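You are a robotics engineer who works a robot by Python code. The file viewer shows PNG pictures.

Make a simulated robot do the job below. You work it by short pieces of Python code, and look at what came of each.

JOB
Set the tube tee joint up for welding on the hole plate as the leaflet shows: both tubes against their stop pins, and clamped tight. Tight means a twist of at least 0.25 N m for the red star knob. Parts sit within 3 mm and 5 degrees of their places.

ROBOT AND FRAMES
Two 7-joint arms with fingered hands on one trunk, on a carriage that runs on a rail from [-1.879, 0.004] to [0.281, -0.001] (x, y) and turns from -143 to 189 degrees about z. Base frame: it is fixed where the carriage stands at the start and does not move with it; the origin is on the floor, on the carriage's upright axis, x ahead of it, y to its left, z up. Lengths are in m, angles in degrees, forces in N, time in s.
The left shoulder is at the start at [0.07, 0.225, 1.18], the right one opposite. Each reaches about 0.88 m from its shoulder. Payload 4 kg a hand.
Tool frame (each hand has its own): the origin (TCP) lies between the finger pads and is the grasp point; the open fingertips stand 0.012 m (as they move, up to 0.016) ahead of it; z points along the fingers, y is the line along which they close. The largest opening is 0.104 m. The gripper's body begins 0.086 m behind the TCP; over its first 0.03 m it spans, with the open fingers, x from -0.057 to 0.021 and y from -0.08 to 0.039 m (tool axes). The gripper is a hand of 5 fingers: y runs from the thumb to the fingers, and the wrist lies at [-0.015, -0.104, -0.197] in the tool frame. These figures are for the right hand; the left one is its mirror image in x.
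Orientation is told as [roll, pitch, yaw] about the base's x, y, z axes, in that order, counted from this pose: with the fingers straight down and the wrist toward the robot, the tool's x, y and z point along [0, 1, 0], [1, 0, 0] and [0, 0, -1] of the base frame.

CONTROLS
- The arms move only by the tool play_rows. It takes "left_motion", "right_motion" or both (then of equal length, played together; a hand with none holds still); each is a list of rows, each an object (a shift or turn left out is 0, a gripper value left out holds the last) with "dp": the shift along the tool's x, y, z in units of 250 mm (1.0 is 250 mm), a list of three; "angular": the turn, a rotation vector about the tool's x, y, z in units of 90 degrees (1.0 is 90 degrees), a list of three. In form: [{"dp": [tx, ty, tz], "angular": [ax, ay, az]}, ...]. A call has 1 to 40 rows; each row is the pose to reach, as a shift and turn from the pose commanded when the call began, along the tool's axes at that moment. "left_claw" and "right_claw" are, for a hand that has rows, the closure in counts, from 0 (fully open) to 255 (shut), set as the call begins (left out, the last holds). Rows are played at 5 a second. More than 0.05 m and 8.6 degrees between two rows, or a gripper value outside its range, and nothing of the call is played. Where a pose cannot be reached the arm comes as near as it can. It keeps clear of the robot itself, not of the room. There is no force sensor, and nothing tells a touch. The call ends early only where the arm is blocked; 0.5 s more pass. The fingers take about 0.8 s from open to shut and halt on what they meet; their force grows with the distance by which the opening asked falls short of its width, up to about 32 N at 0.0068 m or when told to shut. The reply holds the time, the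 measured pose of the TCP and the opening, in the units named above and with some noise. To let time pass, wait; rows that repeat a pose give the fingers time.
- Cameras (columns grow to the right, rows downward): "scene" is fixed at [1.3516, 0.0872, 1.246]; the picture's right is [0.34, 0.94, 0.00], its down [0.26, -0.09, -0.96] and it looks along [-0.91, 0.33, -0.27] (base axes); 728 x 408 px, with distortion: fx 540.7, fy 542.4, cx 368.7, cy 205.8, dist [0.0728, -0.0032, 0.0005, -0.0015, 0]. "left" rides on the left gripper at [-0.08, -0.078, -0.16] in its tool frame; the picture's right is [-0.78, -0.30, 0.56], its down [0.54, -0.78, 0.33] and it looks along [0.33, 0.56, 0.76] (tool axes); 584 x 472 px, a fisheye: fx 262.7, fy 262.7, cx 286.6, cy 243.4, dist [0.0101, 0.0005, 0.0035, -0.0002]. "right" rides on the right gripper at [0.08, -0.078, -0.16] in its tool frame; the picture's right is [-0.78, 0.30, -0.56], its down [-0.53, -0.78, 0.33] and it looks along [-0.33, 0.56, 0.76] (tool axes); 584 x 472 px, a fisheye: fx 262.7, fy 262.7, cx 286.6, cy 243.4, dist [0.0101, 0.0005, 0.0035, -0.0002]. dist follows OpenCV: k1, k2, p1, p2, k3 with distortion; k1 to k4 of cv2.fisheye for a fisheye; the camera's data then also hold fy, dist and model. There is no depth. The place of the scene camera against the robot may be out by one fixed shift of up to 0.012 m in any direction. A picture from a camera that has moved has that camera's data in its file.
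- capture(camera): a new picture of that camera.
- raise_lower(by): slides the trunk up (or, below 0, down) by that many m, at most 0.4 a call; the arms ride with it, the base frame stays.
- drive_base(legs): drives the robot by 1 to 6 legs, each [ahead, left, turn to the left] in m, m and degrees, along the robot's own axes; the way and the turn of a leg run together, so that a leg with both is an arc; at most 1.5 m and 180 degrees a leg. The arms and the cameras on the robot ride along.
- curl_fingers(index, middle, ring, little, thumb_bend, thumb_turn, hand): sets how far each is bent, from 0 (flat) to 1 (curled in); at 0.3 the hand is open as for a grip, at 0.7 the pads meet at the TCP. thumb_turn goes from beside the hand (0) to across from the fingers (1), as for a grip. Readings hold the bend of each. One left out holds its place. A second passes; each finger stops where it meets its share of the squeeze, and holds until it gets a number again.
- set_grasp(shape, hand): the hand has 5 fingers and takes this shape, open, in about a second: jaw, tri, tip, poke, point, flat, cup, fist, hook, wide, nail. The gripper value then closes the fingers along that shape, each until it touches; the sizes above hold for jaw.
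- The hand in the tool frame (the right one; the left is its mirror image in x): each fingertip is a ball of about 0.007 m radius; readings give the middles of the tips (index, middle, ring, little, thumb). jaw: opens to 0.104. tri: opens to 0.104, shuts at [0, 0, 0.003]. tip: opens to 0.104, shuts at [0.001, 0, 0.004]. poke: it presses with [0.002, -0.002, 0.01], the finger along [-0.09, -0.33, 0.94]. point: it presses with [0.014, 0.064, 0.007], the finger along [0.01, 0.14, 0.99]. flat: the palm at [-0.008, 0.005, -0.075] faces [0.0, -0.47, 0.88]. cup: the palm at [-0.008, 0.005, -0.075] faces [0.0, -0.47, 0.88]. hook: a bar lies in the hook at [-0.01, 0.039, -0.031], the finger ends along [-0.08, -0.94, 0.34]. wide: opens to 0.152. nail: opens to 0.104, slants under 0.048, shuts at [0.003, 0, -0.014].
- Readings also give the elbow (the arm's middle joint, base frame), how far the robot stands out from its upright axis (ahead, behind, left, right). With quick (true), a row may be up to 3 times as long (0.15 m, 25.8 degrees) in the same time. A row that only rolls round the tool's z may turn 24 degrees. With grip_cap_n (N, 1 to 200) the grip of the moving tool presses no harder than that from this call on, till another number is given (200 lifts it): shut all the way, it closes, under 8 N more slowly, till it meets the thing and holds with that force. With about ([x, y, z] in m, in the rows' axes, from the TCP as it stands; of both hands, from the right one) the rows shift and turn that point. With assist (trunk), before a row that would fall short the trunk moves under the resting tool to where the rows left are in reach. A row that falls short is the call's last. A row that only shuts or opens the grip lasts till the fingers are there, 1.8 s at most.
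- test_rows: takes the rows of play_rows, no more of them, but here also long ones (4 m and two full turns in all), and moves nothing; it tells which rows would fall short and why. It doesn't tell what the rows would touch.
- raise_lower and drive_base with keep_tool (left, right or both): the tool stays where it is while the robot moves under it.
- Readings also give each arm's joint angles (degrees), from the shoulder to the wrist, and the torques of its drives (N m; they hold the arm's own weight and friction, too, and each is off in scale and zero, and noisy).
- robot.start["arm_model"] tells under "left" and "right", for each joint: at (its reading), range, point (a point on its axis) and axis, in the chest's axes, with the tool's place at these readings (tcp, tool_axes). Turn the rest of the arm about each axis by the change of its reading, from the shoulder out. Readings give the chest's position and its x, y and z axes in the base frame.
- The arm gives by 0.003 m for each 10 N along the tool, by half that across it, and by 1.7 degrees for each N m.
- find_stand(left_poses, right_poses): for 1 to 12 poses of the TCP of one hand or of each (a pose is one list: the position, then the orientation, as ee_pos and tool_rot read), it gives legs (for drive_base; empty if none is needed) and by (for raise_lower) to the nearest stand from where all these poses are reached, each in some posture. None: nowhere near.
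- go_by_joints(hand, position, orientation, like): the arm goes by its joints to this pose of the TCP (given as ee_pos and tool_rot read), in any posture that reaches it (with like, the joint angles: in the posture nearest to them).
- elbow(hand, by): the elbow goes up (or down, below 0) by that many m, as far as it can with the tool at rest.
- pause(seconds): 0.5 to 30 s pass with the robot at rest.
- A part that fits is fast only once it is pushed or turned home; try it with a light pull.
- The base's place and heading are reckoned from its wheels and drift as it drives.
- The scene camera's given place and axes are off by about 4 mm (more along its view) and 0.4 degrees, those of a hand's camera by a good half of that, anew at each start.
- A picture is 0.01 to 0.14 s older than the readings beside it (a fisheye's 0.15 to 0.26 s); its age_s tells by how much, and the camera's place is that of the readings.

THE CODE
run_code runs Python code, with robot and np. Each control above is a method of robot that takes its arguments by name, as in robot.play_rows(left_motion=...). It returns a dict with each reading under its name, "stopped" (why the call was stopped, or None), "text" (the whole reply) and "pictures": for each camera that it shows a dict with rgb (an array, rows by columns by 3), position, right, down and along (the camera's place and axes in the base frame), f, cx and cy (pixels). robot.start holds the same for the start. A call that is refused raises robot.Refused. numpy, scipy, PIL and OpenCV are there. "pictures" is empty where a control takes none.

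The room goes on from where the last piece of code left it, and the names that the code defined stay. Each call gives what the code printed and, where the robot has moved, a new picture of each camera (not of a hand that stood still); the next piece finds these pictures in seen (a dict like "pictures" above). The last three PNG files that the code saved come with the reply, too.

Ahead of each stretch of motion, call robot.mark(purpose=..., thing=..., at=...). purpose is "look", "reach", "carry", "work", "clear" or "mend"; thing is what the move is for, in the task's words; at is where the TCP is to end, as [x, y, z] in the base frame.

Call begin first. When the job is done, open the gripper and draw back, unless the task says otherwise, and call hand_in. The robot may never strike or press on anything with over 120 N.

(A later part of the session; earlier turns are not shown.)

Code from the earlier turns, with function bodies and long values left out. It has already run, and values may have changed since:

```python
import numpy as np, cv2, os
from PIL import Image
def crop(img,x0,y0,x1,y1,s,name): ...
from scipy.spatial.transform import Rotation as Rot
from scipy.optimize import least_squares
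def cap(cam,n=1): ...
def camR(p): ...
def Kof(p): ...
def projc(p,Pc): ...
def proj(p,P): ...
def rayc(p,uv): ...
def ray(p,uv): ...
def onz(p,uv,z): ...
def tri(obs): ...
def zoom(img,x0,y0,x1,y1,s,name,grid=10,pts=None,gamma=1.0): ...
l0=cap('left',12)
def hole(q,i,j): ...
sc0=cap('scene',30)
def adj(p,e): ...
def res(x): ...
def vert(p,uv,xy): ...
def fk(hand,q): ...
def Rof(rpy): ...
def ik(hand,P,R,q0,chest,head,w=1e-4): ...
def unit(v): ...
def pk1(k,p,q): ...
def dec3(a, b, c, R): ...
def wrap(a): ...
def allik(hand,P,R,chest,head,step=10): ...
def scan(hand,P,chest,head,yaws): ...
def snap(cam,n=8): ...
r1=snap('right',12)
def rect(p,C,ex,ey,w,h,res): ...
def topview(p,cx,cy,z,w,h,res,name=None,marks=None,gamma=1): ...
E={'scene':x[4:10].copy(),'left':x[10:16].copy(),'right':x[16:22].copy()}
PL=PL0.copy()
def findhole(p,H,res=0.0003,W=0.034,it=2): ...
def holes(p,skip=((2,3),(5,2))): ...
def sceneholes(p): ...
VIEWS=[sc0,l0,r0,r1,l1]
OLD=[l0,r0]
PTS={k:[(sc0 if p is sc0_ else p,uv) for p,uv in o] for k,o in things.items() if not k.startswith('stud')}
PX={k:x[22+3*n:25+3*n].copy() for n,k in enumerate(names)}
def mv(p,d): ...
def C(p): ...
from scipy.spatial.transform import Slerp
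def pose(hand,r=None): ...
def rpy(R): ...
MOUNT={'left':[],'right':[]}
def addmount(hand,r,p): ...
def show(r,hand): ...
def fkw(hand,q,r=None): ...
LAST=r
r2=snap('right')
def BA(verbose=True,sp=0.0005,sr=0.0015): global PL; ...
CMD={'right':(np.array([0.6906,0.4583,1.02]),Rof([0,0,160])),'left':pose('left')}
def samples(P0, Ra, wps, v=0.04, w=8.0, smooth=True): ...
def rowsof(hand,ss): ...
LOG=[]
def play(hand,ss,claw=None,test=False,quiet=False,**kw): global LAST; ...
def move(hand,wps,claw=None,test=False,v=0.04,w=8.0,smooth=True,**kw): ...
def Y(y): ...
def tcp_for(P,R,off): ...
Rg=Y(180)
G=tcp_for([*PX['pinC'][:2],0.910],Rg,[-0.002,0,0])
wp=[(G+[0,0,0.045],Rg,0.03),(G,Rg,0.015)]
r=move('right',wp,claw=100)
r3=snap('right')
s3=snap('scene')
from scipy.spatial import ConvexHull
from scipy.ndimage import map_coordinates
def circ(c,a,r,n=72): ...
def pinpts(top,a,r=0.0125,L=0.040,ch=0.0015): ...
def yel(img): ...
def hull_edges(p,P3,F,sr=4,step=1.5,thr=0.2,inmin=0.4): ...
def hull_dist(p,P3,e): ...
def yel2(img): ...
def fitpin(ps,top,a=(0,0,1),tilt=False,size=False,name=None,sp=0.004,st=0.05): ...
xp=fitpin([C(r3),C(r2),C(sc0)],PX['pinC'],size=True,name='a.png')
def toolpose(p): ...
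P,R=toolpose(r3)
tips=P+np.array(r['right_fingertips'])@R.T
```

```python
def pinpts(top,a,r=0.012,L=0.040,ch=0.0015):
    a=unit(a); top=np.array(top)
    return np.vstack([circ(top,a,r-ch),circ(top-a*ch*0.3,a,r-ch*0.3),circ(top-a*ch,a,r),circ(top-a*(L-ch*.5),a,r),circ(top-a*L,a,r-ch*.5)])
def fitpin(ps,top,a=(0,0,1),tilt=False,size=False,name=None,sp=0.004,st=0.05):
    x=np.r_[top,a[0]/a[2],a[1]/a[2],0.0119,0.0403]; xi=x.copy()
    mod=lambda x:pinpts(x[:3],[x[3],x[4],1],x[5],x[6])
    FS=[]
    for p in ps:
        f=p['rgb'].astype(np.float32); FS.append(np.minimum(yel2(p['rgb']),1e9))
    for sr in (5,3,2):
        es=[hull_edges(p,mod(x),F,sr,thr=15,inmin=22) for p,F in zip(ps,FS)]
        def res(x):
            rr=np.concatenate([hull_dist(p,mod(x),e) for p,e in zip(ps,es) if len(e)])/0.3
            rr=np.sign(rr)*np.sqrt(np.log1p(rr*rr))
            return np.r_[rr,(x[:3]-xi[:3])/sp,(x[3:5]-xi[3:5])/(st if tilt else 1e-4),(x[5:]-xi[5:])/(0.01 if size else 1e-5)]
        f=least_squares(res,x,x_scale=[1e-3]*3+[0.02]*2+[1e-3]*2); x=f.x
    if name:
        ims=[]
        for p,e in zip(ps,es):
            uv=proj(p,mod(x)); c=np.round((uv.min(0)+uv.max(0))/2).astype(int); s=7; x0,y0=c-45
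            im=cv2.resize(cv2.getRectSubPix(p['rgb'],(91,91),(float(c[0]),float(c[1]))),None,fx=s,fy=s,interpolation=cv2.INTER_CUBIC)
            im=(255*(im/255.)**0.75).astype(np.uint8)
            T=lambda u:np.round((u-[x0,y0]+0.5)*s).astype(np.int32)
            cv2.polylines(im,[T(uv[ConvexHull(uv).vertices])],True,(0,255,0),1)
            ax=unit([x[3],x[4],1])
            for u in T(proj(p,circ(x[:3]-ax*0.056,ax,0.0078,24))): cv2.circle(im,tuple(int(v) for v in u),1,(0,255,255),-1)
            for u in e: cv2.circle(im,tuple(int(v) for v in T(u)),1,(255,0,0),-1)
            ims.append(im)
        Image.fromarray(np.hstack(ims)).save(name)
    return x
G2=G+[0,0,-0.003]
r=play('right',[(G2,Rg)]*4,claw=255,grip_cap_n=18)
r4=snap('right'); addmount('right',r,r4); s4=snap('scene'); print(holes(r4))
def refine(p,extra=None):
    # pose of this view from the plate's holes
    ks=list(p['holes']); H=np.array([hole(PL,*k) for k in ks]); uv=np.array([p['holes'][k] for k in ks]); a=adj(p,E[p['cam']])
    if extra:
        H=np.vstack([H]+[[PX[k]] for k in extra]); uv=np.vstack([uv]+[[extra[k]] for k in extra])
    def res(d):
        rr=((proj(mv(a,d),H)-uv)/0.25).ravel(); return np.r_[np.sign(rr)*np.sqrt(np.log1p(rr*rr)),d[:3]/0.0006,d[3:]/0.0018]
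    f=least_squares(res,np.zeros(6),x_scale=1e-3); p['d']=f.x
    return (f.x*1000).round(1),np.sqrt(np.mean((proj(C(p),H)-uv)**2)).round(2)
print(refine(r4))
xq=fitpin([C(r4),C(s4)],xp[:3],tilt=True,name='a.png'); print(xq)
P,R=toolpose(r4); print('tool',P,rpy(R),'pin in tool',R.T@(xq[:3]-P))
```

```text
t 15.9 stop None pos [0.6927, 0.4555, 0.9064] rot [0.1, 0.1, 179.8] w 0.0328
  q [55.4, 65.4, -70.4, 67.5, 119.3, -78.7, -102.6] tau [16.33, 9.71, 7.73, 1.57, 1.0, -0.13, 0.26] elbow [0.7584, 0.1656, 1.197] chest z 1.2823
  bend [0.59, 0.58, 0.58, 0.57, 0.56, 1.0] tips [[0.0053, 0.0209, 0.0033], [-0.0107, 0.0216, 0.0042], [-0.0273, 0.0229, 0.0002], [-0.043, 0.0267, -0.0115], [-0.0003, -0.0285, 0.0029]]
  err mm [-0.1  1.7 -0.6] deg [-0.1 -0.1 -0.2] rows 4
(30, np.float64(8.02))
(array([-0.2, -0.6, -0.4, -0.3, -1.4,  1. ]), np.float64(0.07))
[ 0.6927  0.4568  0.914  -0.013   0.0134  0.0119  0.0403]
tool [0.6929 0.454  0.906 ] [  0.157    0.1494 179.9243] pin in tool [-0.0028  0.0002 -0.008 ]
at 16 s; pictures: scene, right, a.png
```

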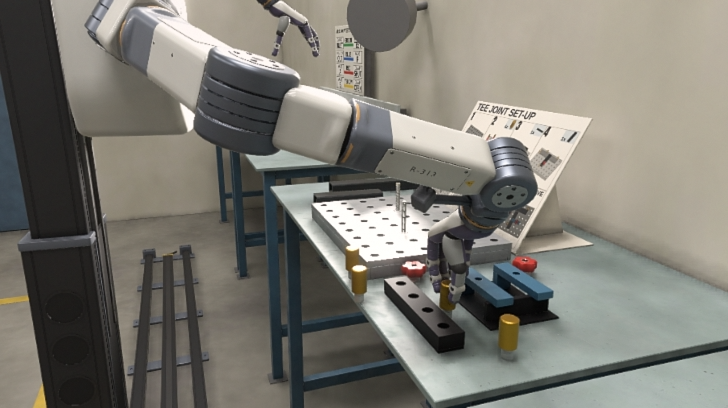

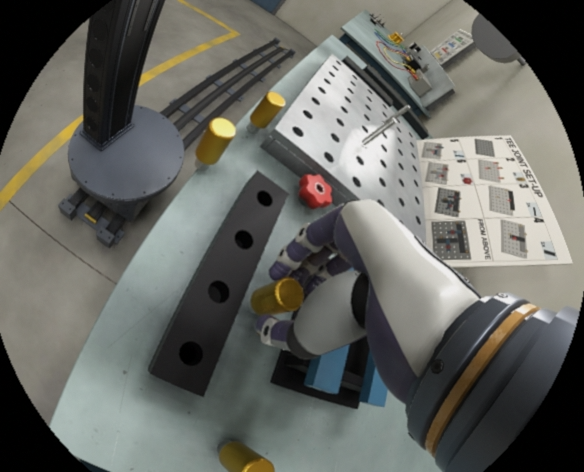

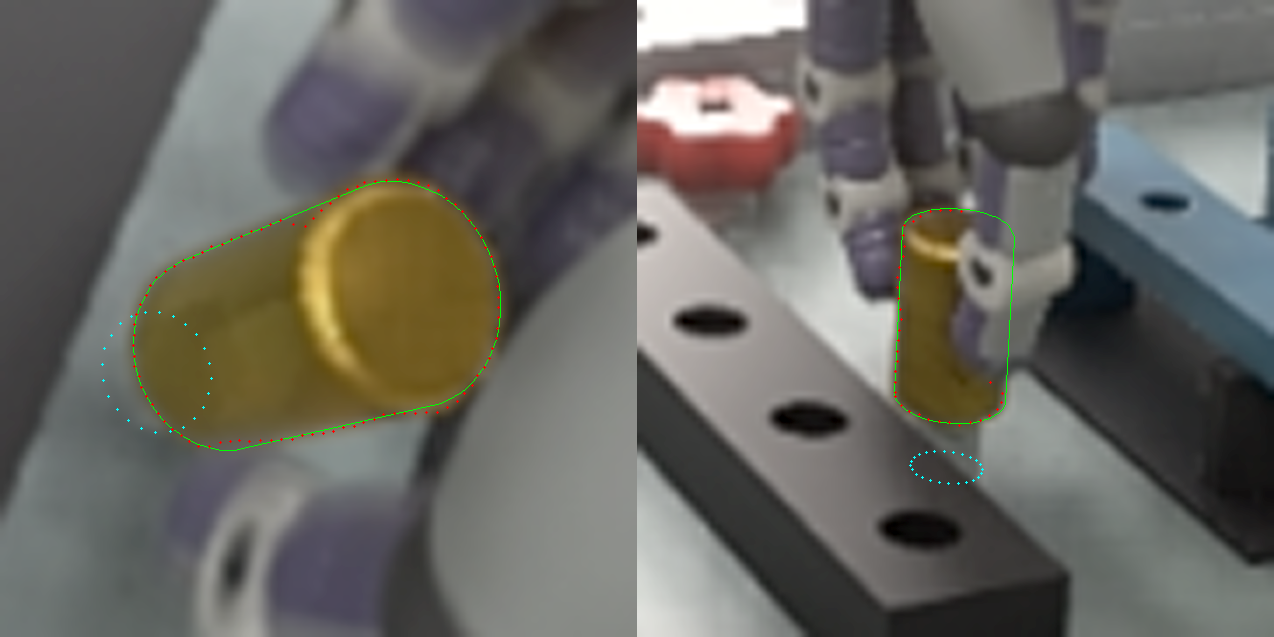

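```python
r=play('right',[(G2,Rg)],claw=255)
r4=snap('right'); addmount('right',r,r4); s4=snap('scene'); print(holes(r4),refine(r4))
xq=fitpin([C(r4),C(s4)],xp[:3],tilt=True,name='a.png'); print(xq)
P,R=toolpose(r4); print('tool',P,rpy(R),'pin in tool',R.T@(xq[:3]-P))
```

```text
t 16.9 stop None pos [0.6929, 0.4553, 0.9061] rot [0.1, 0.1, 179.8] w 0.0144
  q [55.4, 65.4, -70.5, 67.5, 119.3, -78.7, -102.6] tau [16.46, 8.9, 8.01, 0.92, 1.08, -0.06, 0.2] elbow [0.7584, 0.1656, 1.197] chest z 1.2823
  bend [0.65, 0.64, 0.7, 0.7, 0.62, 1.0] tips [[0.0062, 0.0132, 0.0042], [-0.0109, 0.015, 0.0036], [-0.0269, 0.0069, -0.0007], [-0.0432, 0.0095, -0.012], [-0.0001, -0.0172, 0.0026]]
  err mm [ 0.1  1.5 -0.9] deg [-0.1 -0.1 -0.2] rows 1
(31, np.float64(8.06)) (array([-0.2, -0.5, -0.4, -0.4, -1.1,  1.1]), np.float64(0.08))
[ 0.6944  0.4571  0.9152 -0.0036  0.0159  0.0119  0.0403]
tool [0.6931 0.4542 0.9056] [  0.1678   0.1431 179.9115] pin in tool [-0.0029 -0.0014 -0.0096]
at 17 s; pictures: scene, right, a.png
```

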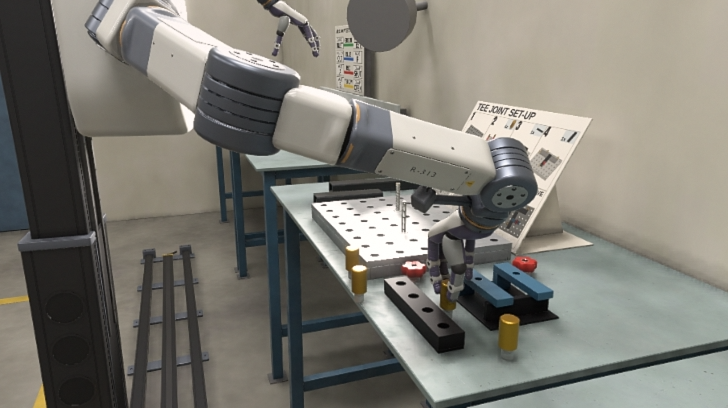

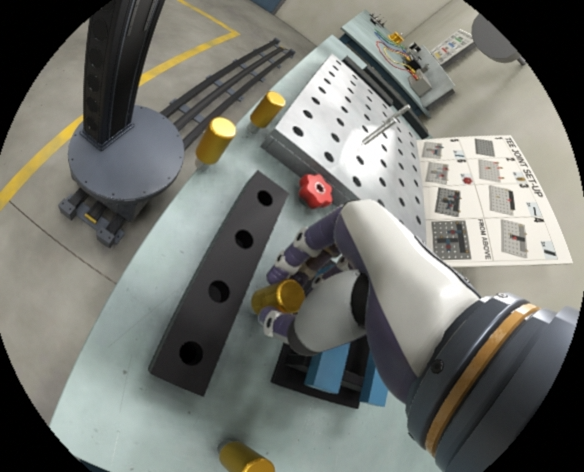

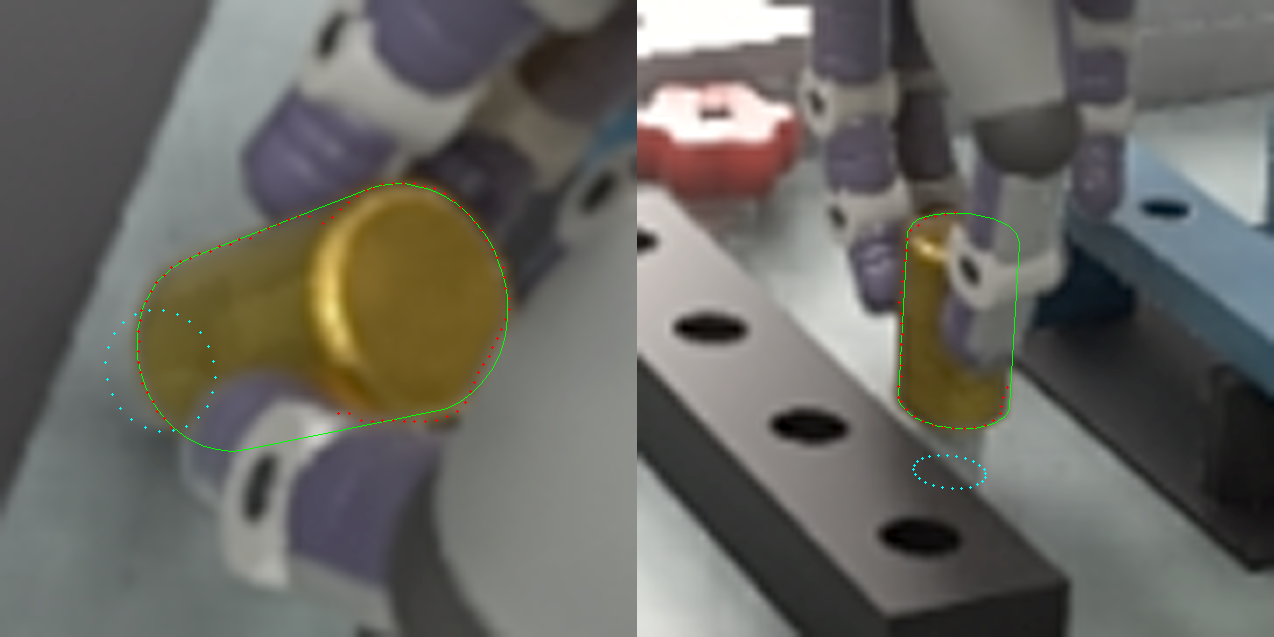

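```python
PINT=R.T@(xq[:3]-P); PINA=R.T@unit([xq[3],xq[4],1])
def pinbottom_tool(): return PINT-PINA*0.056
H=hole(PL,6,5); Rh=Y(180); T=tcp_for(H+[0,0,0.006],Rh,pinbottom_tool()); print(T)
robot.mark(purpose='carry',thing='stop pin',at=(T-[0,0,0.022]).tolist())
wp=[(G2+[0,0,0.045],Rg,0.02),(G2+[-0.03,0.025,0.08],Rg),(T+[0.02,-0.015,0.04],Rh),(T+[0,0,0.015],Rh,0.02),(T,Rh,0.012)]
t=move('right',wp,test=True)
if 'every row' in t['text']:
    r=move('right',wp)
    r5=snap('right'); addmount('right',r,r5); s5=snap('scene'); print(holes(r5),refine(r5))
    P,R=toolpose(r5); xq=fitpin([C(r5),C(s5)],P+R@PINT,R@PINA,tilt=True,name='a.png'); print(xq)
    ax=unit([xq[3],xq[4],1]); print('tool',P,rpy(R),'pin in tool',R.T@(xq[:3]-P),'bottom-hole mm',(xq[:3]-ax*0.056-H)*1000)
    zoom(s5['rgb'],440,170,520,250,12,'b.png',pts=proj(C(s5),circ(H,[0,0,1],0.008,12)))
```

```text
[0.4456 0.6593 0.9448]
15 rows: every row is in reach
right fingertips at the last pose, as now bent (base frame): [[0.433, 0.653, 0.941], [0.431, 0.67, 0.941], [0.439, 0.686, 0.945], [0.437, 0.702, 0.957], [0.463, 0.659, 0.942]]
t 20.3 stop None pos [0.4461, 0.6588, 0.9458] rot [0.1, 0.1, 179.8] w 0.0129
  q [72.4, 20.1, -71.1, 33.0, 107.6, -80.1, -88.4] tau [26.83, 1.37, 5.29, 3.71, 1.24, 0.21, 0.2] elbow [0.5674, 0.3548, 1.1881] chest z 1.2802
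  bend [0.65, 0.64, 0.7, 0.7, 0.62, 1.0] tips [[0.0062, 0.0132, 0.0042], [-0.0117, 0.0148, 0.003], [-0.0269, 0.0069, -0.0007], [-0.0432, 0.0095, -0.012], [-0.0001, -0.0172, 0.0026]]
  err mm [ 0.5 -0.5  1. ] deg [-0.1 -0.1 -0.2] rows 15
(41, np.float64(7.82)) (array([-0.3, -1.3,  1.7, -2.4,  0.1,  1.4]), np.float64(0.11))
[ 0.4441  0.664   0.9537 -0.0377  0.0275  0.0119  0.0403]
tool [0.445  0.6588 0.9472] [  0.2216   0.11   179.8967] pin in tool [-0.0051  0.0009 -0.0066] bottom-hole mm [-0.7259  0.9493  5.3938]
at 20 s; pictures: scene, right, a.png, b.png
```

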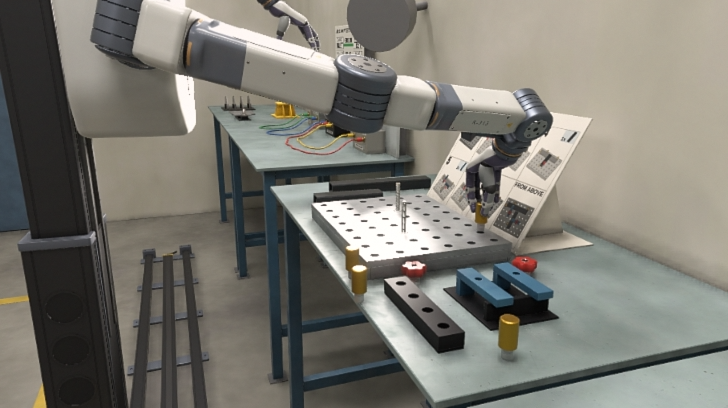

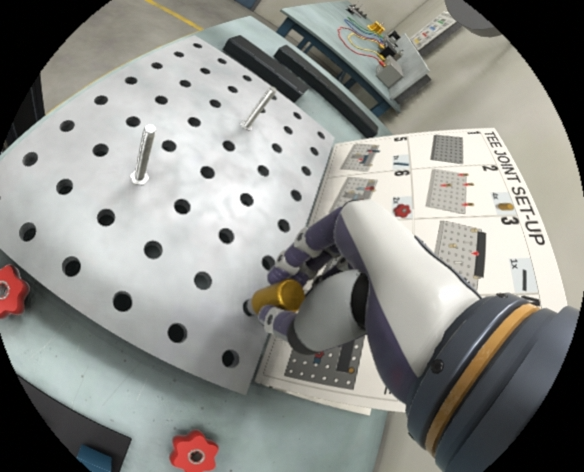

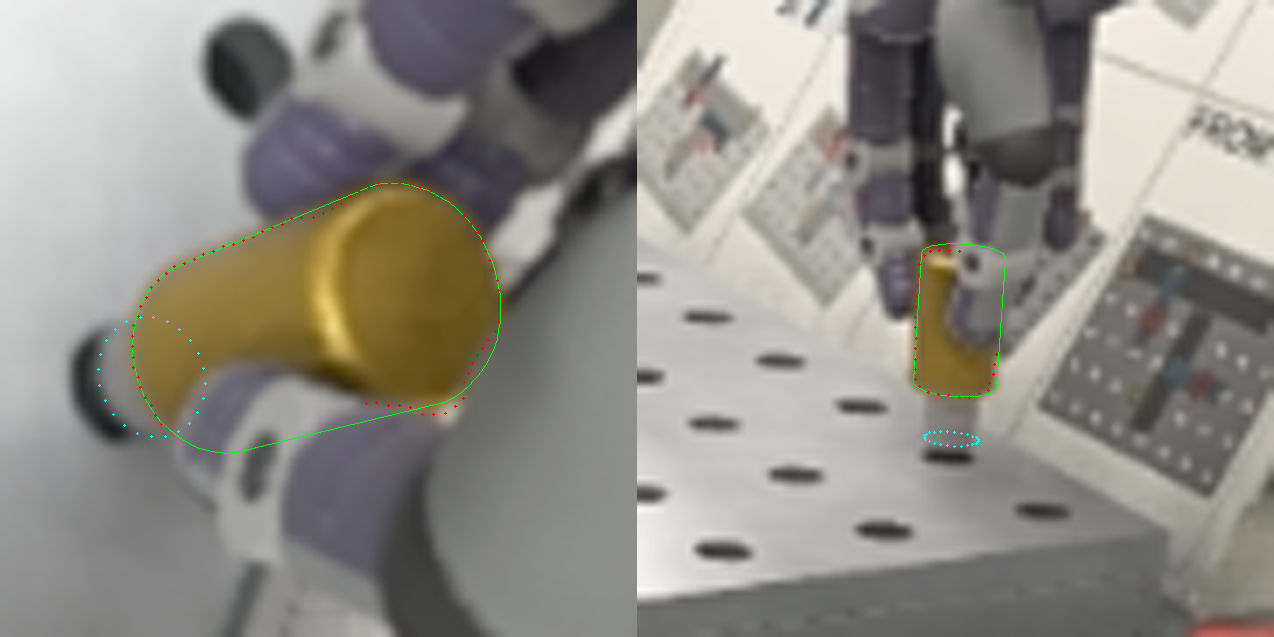

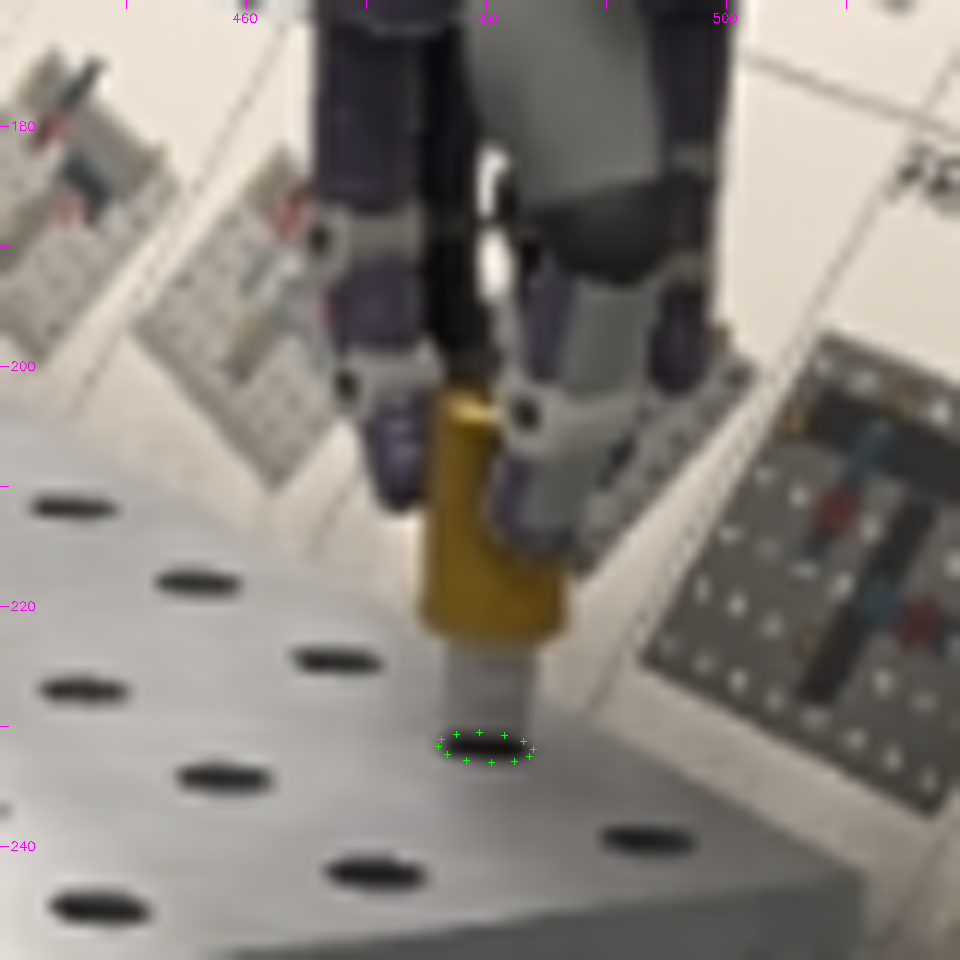

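```python
r5=snap('right',24); s5=snap('scene',24); holes(r5); r5['d']=np.zeros(6)
VIEWS.append(r5)
zoom(r5['rgb'],120,80,290,200,6,'a.png',grid=5,pts=proj(C(r5),[hole(PL,5,2),hole(PL,2,3),hole(PL,5,2)+[0,0,0.065],hole(PL,2,3)+[0,0,0.065]]))
zoom(r5['rgb'],235,270,315,335,14,'b.png',grid=5,gamma=0.8)
zoom(s5['rgb'],465,196,500,238,24,'c.png',grid=5)
```

```text
at 20 s; pictures: a.png, b.png, c.png
```

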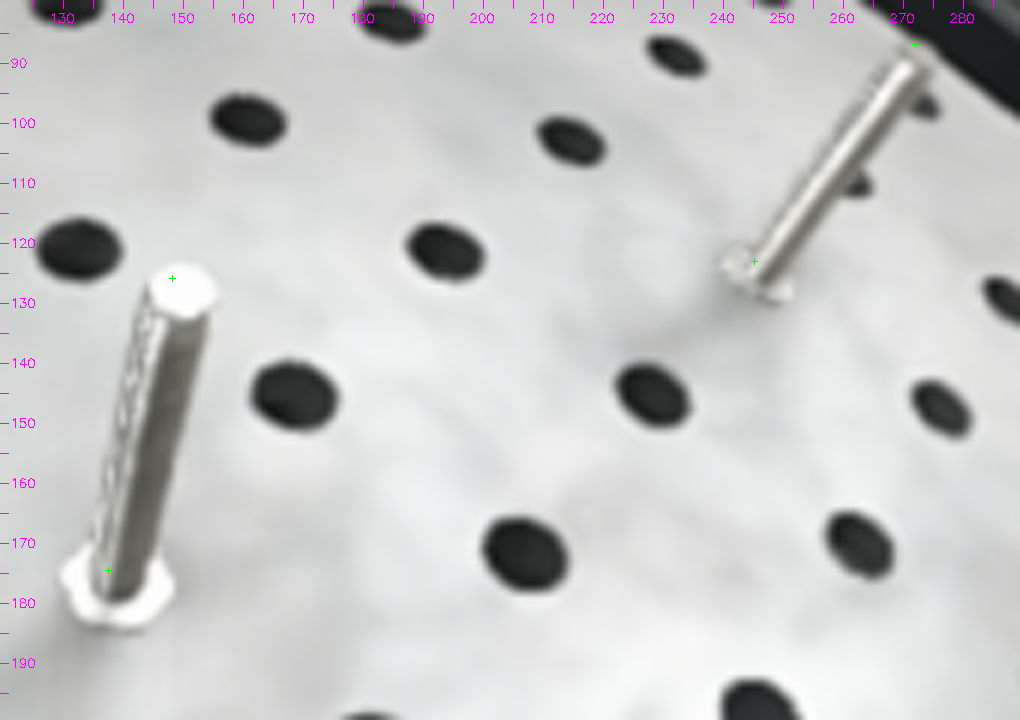

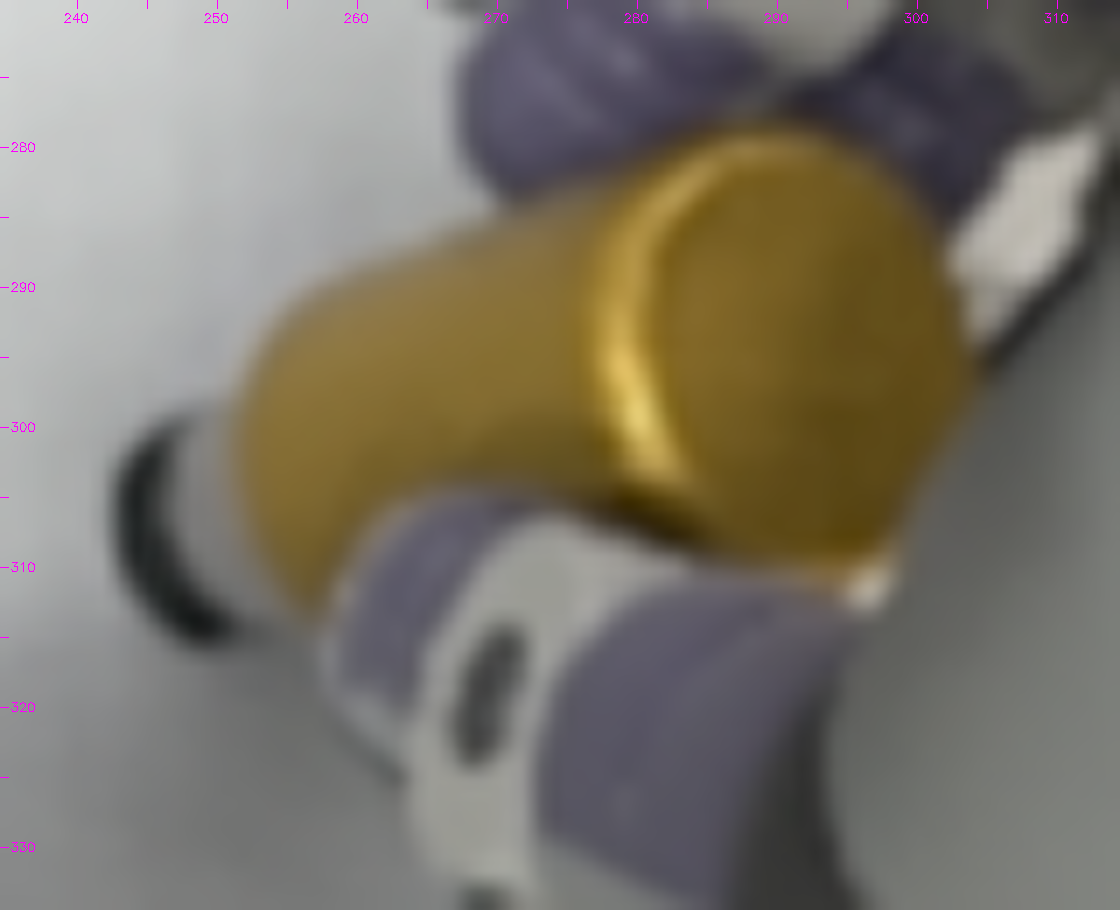

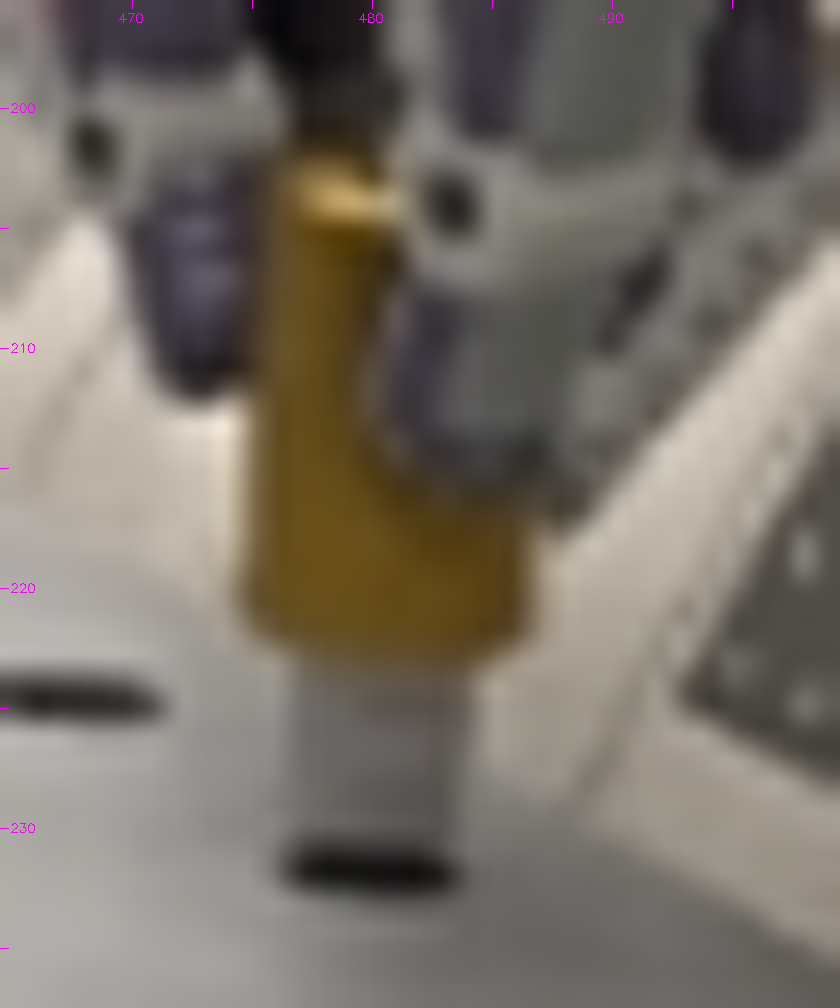

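```python
PTS['stud1'].append((r5,(150,128))); PTS['stud2'].append((r5,(272.3,89.3))); PTS['knob2'].append((r5,(194.8,457)))
PTS['stud1']=[o for o in PTS['stud1'] if o[0] is not l0]; PTS['stud2']=[o for o in PTS['stud2'] if o[0] is not l0]
PTS['knob2']=PTS['knob2'][:-1]
BA(); print(PX['stud1'],PX['stud2'],hole(PL,5,2),hole(PL,2,3))
def edges2(p,P3,ok,sr=2.0,step=1.2,dd=2.2,mask=None,thr=25):
    uv=proj(p,P3); h=uv[ConvexHull(uv).vertices]; h=np.vstack([h,h[:1]]); s=np.r_[0,np.cumsum(np.linalg.norm(np.diff(h,axis=0),axis=1))]
    out=[]; t=np.arange(-dd,dd+.01,0.1); I=p['rgb'].astype(float)
    f=lambda a:np.array([np.interp(a%s[-1],s,h[:,0]),np.interp(a%s[-1],s,h[:,1])])
    for a in np.arange(0,s[-1],step):
        c=f(a); d=unit(f(a+1)-f(a-1)); n=np.array([d[1],-d[0]]); good=True
        for it in range(2):
            pr=np.array([map_coordinates(I[...,k],[c[1]+t*n[1],c[0]+t*n[0]],order=1,mode='nearest') for k in range(3)]).T
            ci,co=pr[0],pr[-1]; v=ci-co
            if np.linalg.norm(v)<thr: good=False; break
            al=(pr-co)@v/(v@v); j=np.argmax(al<0.5); c=c+n*(t[j-1]+0.1*(al[j-1]-.5)/(al[j-1]-al[j]+1e-9))
        if good and ok(ci,co) and np.linalg.norm(c-f(a))<sr and (mask is None or not mask(c)): out.append(c)
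    return np.array(out).reshape(-1,2)
yl=lambda c:((c[0]+c[1])/2-c[2])/(np.mean(c)+20)
okhead=lambda ci,co: yl(ci)>0.3 and yl(co)<0.25
def poly(pts):
    a=np.array(pts,np.float32); return lambda c: cv2.pointPolygonTest(a,(float(c[0]),float(c[1])),False)>=0
THUMB=poly([(255,311),(259,303),(268,301),(285,304),(296,307),(301,293),(330,280),(330,340),(255,340)])
def shankpts(top,a,r=0.0075,L=0.056): a=unit(a); return np.vstack([circ(top-a*0.040,a,r),circ(top-a*L,a,r)])
def fitpin2(ps,top,a,name=None,Ls=0.056,free=False,sp=0.003,st=0.04):
    x=np.r_[top,a[0]/a[2],a[1]/a[2],0.0075,Ls]; xi=x.copy()
    mh=lambda x:pinpts(x[:3],[x[3],x[4],1]); ms=lambda x:shankpts(x[:3],[x[3],x[4],1],x[5],x[6])
    for sr in (2.5,1.8,1.3):
        eh=[edges2(p,mh(x),okhead,sr,mask=THUMB if p['cam']=='right' else None,dd=2.2 if p['cam']!='scene' else 1.6) for p in ps]
        es=[]
        for p in ps:
            hm=lambda c:hull_dist(p,mh(x),c[None])[0]<2.0 or (p['cam']=='right' and THUMB(c))
            es.append(edges2(p,ms(x),lambda ci,co:abs(yl(ci))<0.25,sr,mask=hm,dd=1.6,step=0.8,thr=30))
        def res(x):
            rr=np.concatenate([hull_dist(p,mh(x),e) for p,e in zip(ps,eh) if len(e)]+[hull_dist(p,ms(x),e) for p,e in zip(ps,es) if len(e)])/0.25
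            rr=np.sign(rr)*np.sqrt(np.log1p(rr*rr))
            return np.r_[rr,(x[:3]-xi[:3])/sp,(x[3:5]-xi[3:5])/st,(x[5:]-xi[5:])/(0.002 if free else 1e-5)]
        f=least_squares(res,x,x_scale=[1e-3]*3+[0.02]*2+[1e-3]*2); x=f.x
    if name:
        ims=[]
        for p,e,e2 in zip(ps,eh,es):
            uv=proj(p,mh(x)); u2=proj(p,ms(x)); al=np.vstack([uv,u2]); c=np.round((al.min(0)+al.max(0))/2).astype(int); hw=40 if p['cam']!='scene' else 20; s=8*40//hw; x0,y0=c-hw
            im=cv2.resize(p['rgb'][y0:y0+2*hw,x0:x0+2*hw],None,fx=s,fy=s,interpolation=cv2.INTER_CUBIC)
            im=(255*(im/255.)**0.75).astype(np.uint8); T=lambda u:np.round((u-[x0,y0]+0.5)*s).astype(np.int32)
            cv2.polylines(im,[T(uv[ConvexHull(uv).vertices])],True,(0,255,0),1); cv2.polylines(im,[T(u2[ConvexHull(u2).vertices])],True,(0,255,255),1)
            for u in np.vstack([e,e2]): cv2.circle(im,tuple(int(v) for v in T(u)),1,(255,0,0),-1)
            ims.append(im)
        Image.fromarray(np.hstack(ims)).save(name)
    return x
H=hole(PL,6,5); P,R=toolpose(r5)
for fr in (False,True):
    xq=fitpin2([C(r5),C(s5)],P+R@(PINT+[0,0,0.001]),R@PINA,name='a.png',free=fr); ax=unit([xq[3],xq[4],1])
    print(xq,'pin in tool',R.T@(xq[:3]-P),'bottom-hole mm',(xq[:3]-ax*xq[6]-H)*1000)
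print(P,rpy(R))
```

```text
plate [ 0.3211  0.5372  0.892  -0.0032] sd [0.5 0.5 1.4 1.4] rms 0.44 drift [-0.0012 -0.0015  0.0004]
scene [-0.9  1.3 -7.5 -2.   6.1 -2.8] sd [1.8 1.7 1.2 0.9 1.5 1.1]
left [ 1.5  3.1 -2.2  4.7  7.2  0.8] sd [1.2 0.9 1.3 1.6 1.6 1.6]
right [ 0.4 -1.8  0.9 -0.2  4.   4.6] sd [0.9 0.8 1.1 1.1 1.  1.3]
last view d [-0.06 -0.6   1.04 -1.38  0.35  1.03]
[0.396  0.5121 0.9583] [0.2474 0.5623 0.9578] [0.396 0.512 0.892] [0.2462 0.5624 0.892 ]
[ 0.4431  0.6653  0.9524 -0.0358  0.0551  0.0075  0.056 ] pin in tool [-0.0056  0.0021 -0.0059] bottom-hole mm [-1.42    0.4474  4.5424]
[ 0.443   0.6653  0.9525 -0.0392  0.0544  0.0073  0.0562] pin in tool [-0.0056  0.0022 -0.0059] bottom-hole mm [-1.268   0.4379  4.3197]
[0.4452 0.6597 0.9466] [  0.1607   0.0953 179.8755]
at 20 s; pictures: a.png
```

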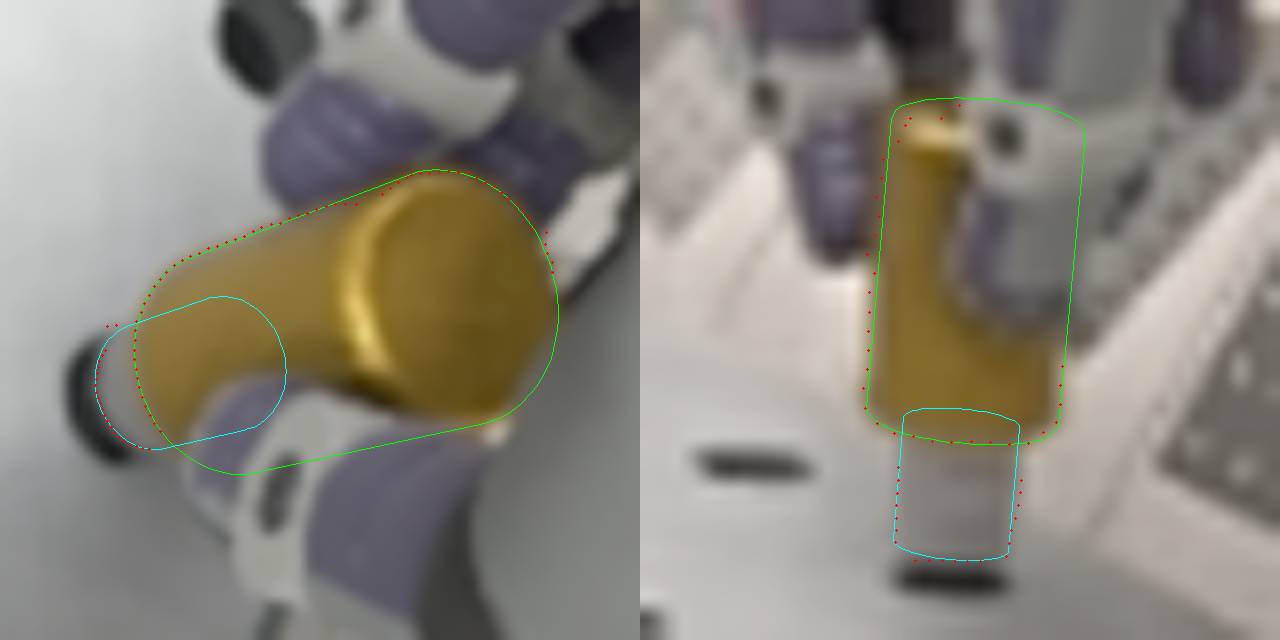

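```python
PD=dict(r=0.012,L=0.040,ch=0.0015,rs=0.0075,Ls=0.056)
def fitpin2(ps,top,a,name=None,free=(),sp=0.003,st=0.04,thumb=True,shank=True):
    keys=['r','L','ch','rs','Ls']
    x=np.r_[top,a[0]/a[2],a[1]/a[2],[PD[k] for k in keys]]; xi=x.copy(); sg=np.array([0.002 if k in free else 1e-6 for k in keys])
    mh=lambda x:pinpts(x[:3],[x[3],x[4],1],x[5],x[6],x[7])
    def ms(x): a=unit([x[3],x[4],1]); return np.vstack([circ(x[:3]-a*x[6],a,x[8]),circ(x[:3]-a*x[9],a,x[8])])
    for sr in (2.5,1.8,1.3):
        eh=[edges2(p,mh(x),okhead,sr,mask=THUMB if p['cam']=='right' and thumb else None,dd=2.2 if p['cam']!='scene' else 1.6) for p in ps]
        es=[]
        for p in ps:
            hm=lambda c:(not shank) or hull_dist(p,mh(x),c[None])[0]<2.0 or (thumb and p['cam']=='right' and THUMB(c))
            es.append(edges2(p,ms(x),lambda ci,co:abs(yl(ci))<0.25,sr,mask=hm,dd=1.6,step=0.8,thr=30))
        def res(x):
            rr=np.concatenate([hull_dist(p,mh(x),e) for p,e in zip(ps,eh) if len(e)]+[hull_dist(p,ms(x),e) for p,e in zip(ps,es) if len(e)])/0.25
            rr=np.sign(rr)*np.sqrt(np.log1p(rr*rr))
            return np.r_[rr,(x[:3]-xi[:3])/sp,(x[3:5]-xi[3:5])/st,(x[5:]-xi[5:])/sg]
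        f=least_squares(res,x,x_scale=np.r_[[1e-3]*3,[min(st,0.02)]*2,np.minimum(sg,1e-3)]); x=f.x
    if name:
        ims=[]
        for p,e,e2 in zip(ps,eh,es):
            uv=proj(p,mh(x)); u2=proj(p,ms(x)); al=np.vstack([uv,u2]); c=np.round((al.min(0)+al.max(0))/2).astype(int); hw=40 if p['cam']!='scene' else 28; s=7*40//hw; x0,y0=c-hw
            im=cv2.resize(cv2.getRectSubPix(p['rgb'],(2*hw,2*hw),(float(c[0]-.5),float(c[1]-.5))),None,fx=s,fy=s,interpolation=cv2.INTER_CUBIC)
            im=(255*(im/255.)**0.75).astype(np.uint8); T=lambda u:np.round((u-[x0,y0]+0.5)*s).astype(np.int32)
            cv2.polylines(im,[T(uv[ConvexHull(uv).vertices])],True,(0,255,0),1); cv2.polylines(im,[T(u2[ConvexHull(u2).vertices])],True,(0,255,255),1)
            for u in np.vstack([e,e2]): cv2.circle(im,tuple(int(v) for v in T(u)),1,(255,0,0),-1)
            ims.append(im)
        Image.fromarray(np.hstack(ims)).save(name)
    return x
for k,vs,sh in (('pinC',[r3,r2,sc0],False),('pinB',[r3,r2,sc0],False),('pinA',[r3,r2,sc0],False),('pinD',[r2,sc0],True)):
    xx=fitpin2([C(p) for p in vs],PX[k],[0,0,1],name=k+'.png',free=('r','L','ch','rs','Ls'),st=1e-5,thumb=False,shank=sh); print(k,(xx*1000).round(2),PX[k])
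```

```text
pinC [692.35 455.79 914.61   0.     0.    12.08  40.68   1.71   7.5   56.  ] [0.692  0.4558 0.9134]
pinB [595.21 347.59 914.28  -0.     0.    12.05  40.75   2.08   7.5   56.  ] [0.5949 0.3472 0.9137]
pinA [501.85 366.56 913.    -0.     0.    11.99  39.28  -0.     7.5   56.  ] [0.5022 0.3663 0.9132]
pinD [819.42 477.02 913.86  -0.     0.    11.7   39.62  -0.73   7.59  57.47] [0.8188 0.4774 0.9132]
at 20 s; pictures: pinB.png, pinA.png, pinD.png
```

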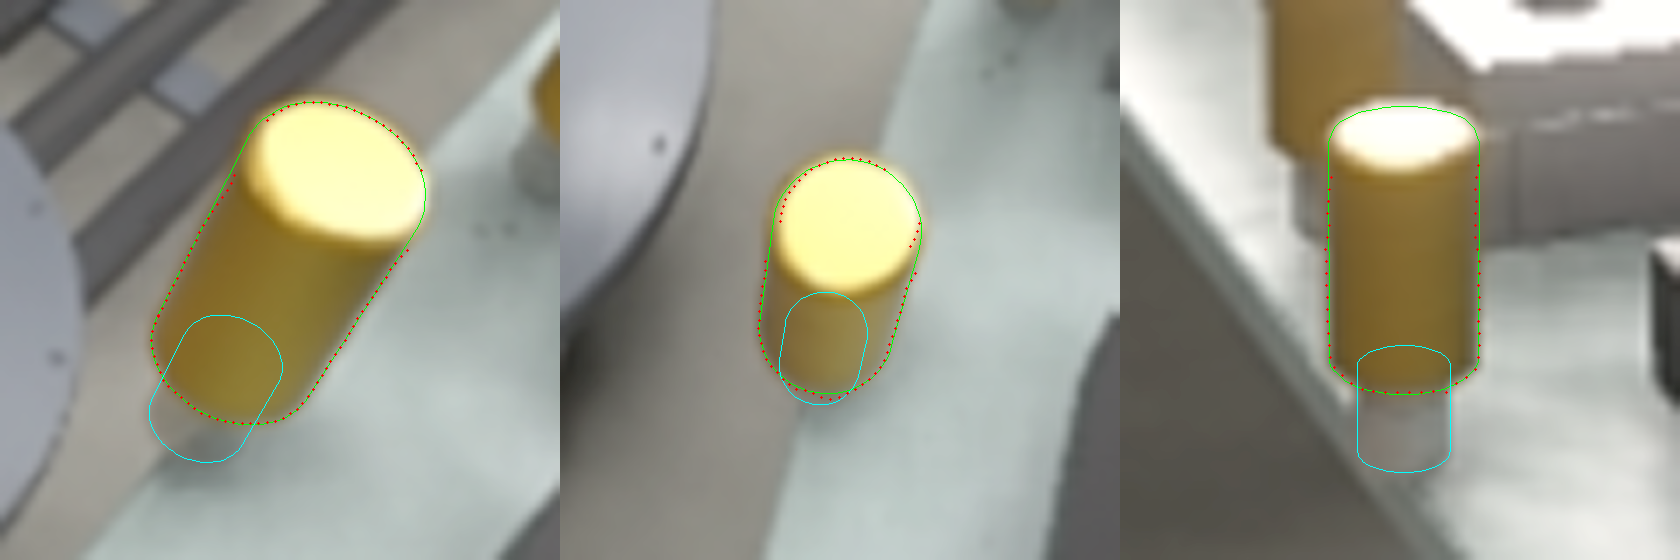

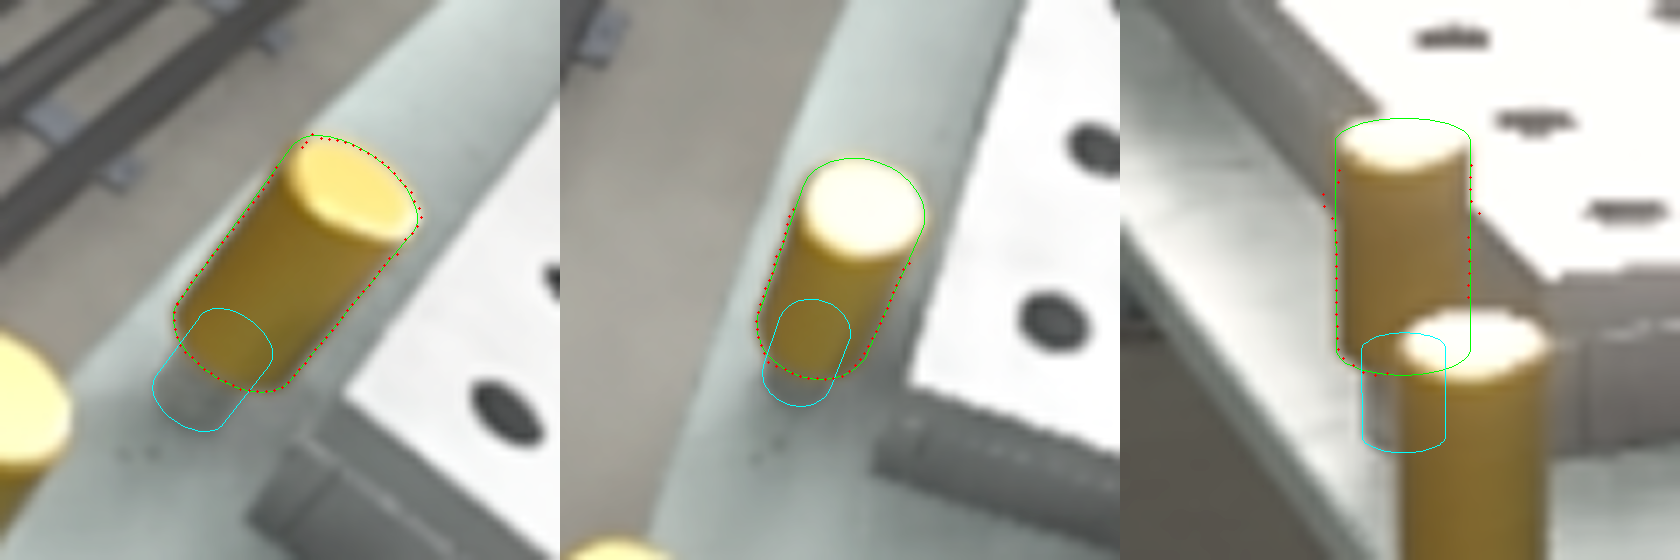

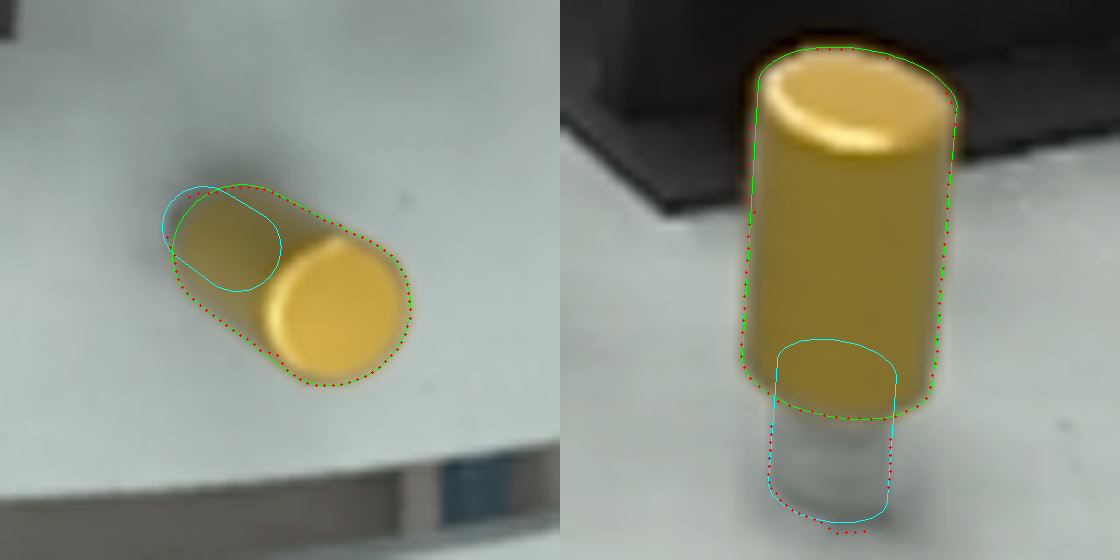

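```python
PD.update(Ls=0.0565,L=0.0402)
for st in (0.003,0.01,0.04):
    xq=fitpin2([C(r5),C(s5)],P+R@(PINT+[0,0,0.002]),[0,0,1],name='a.png',st=st); ax=unit([xq[3],xq[4],1])
    print(st,xq[:5],'pin in tool',R.T@(xq[:3]-P),'bottom-hole mm',(xq[:3]-ax*xq[9]-H)*1000)
print('hole resid scene',[ (k,np.round(proj(C(sc0),hole(PL,*k))[0]-sc0['holes'][k],2)) for k in [(6,5),(7,5),(5,5),(6,4)] if k in sc0['holes']])
print('hole resid hand',[ (k,np.round(proj(C(r5),hole(PL,*k))[0]-r5['holes'][k],2)) for k in [(7,5),(5,5),(6,4),(7,4),(5,4)] if k in r5['holes']])
zoom(r5['rgb'],235,285,275,325,20,'b.png',grid=5,pts=proj(C(r5),circ(H,[0,0,1],0.008,24)))
```

```text
0.003 [ 0.4446  0.6633  0.9533 -0.0034  0.0066] pin in tool [-0.0036  0.0006 -0.0067] bottom-hole mm [-1.714   1.1391  4.7995]
0.01 [ 0.4435  0.6645  0.953  -0.0267  0.0347] pin in tool [-0.0048  0.0017 -0.0064] bottom-hole mm [-1.4294  0.7397  4.5683]
0.04 [ 0.4433  0.6651  0.9528 -0.0296  0.0491] pin in tool [-0.0054  0.0019 -0.0062] bottom-hole mm [-1.5156  0.5293  4.3302]
hole resid scene [((6, 5), array([0.12, 0.03])), ((7, 5), array([-0.09, -0.11])), ((5, 5), array([0.08, 0.03])), ((6, 4), array([ 0.05, -0.12]))]
hole resid hand [((7, 5), array([ 0.24, -0.14])), ((6, 4), array([ 0.02, -0.06])), ((7, 4), array([ 0.16, -0.21])), ((5, 4), array([ 0.09, -0.  ]))]
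at 20 s; pictures: a.png, b.png
```

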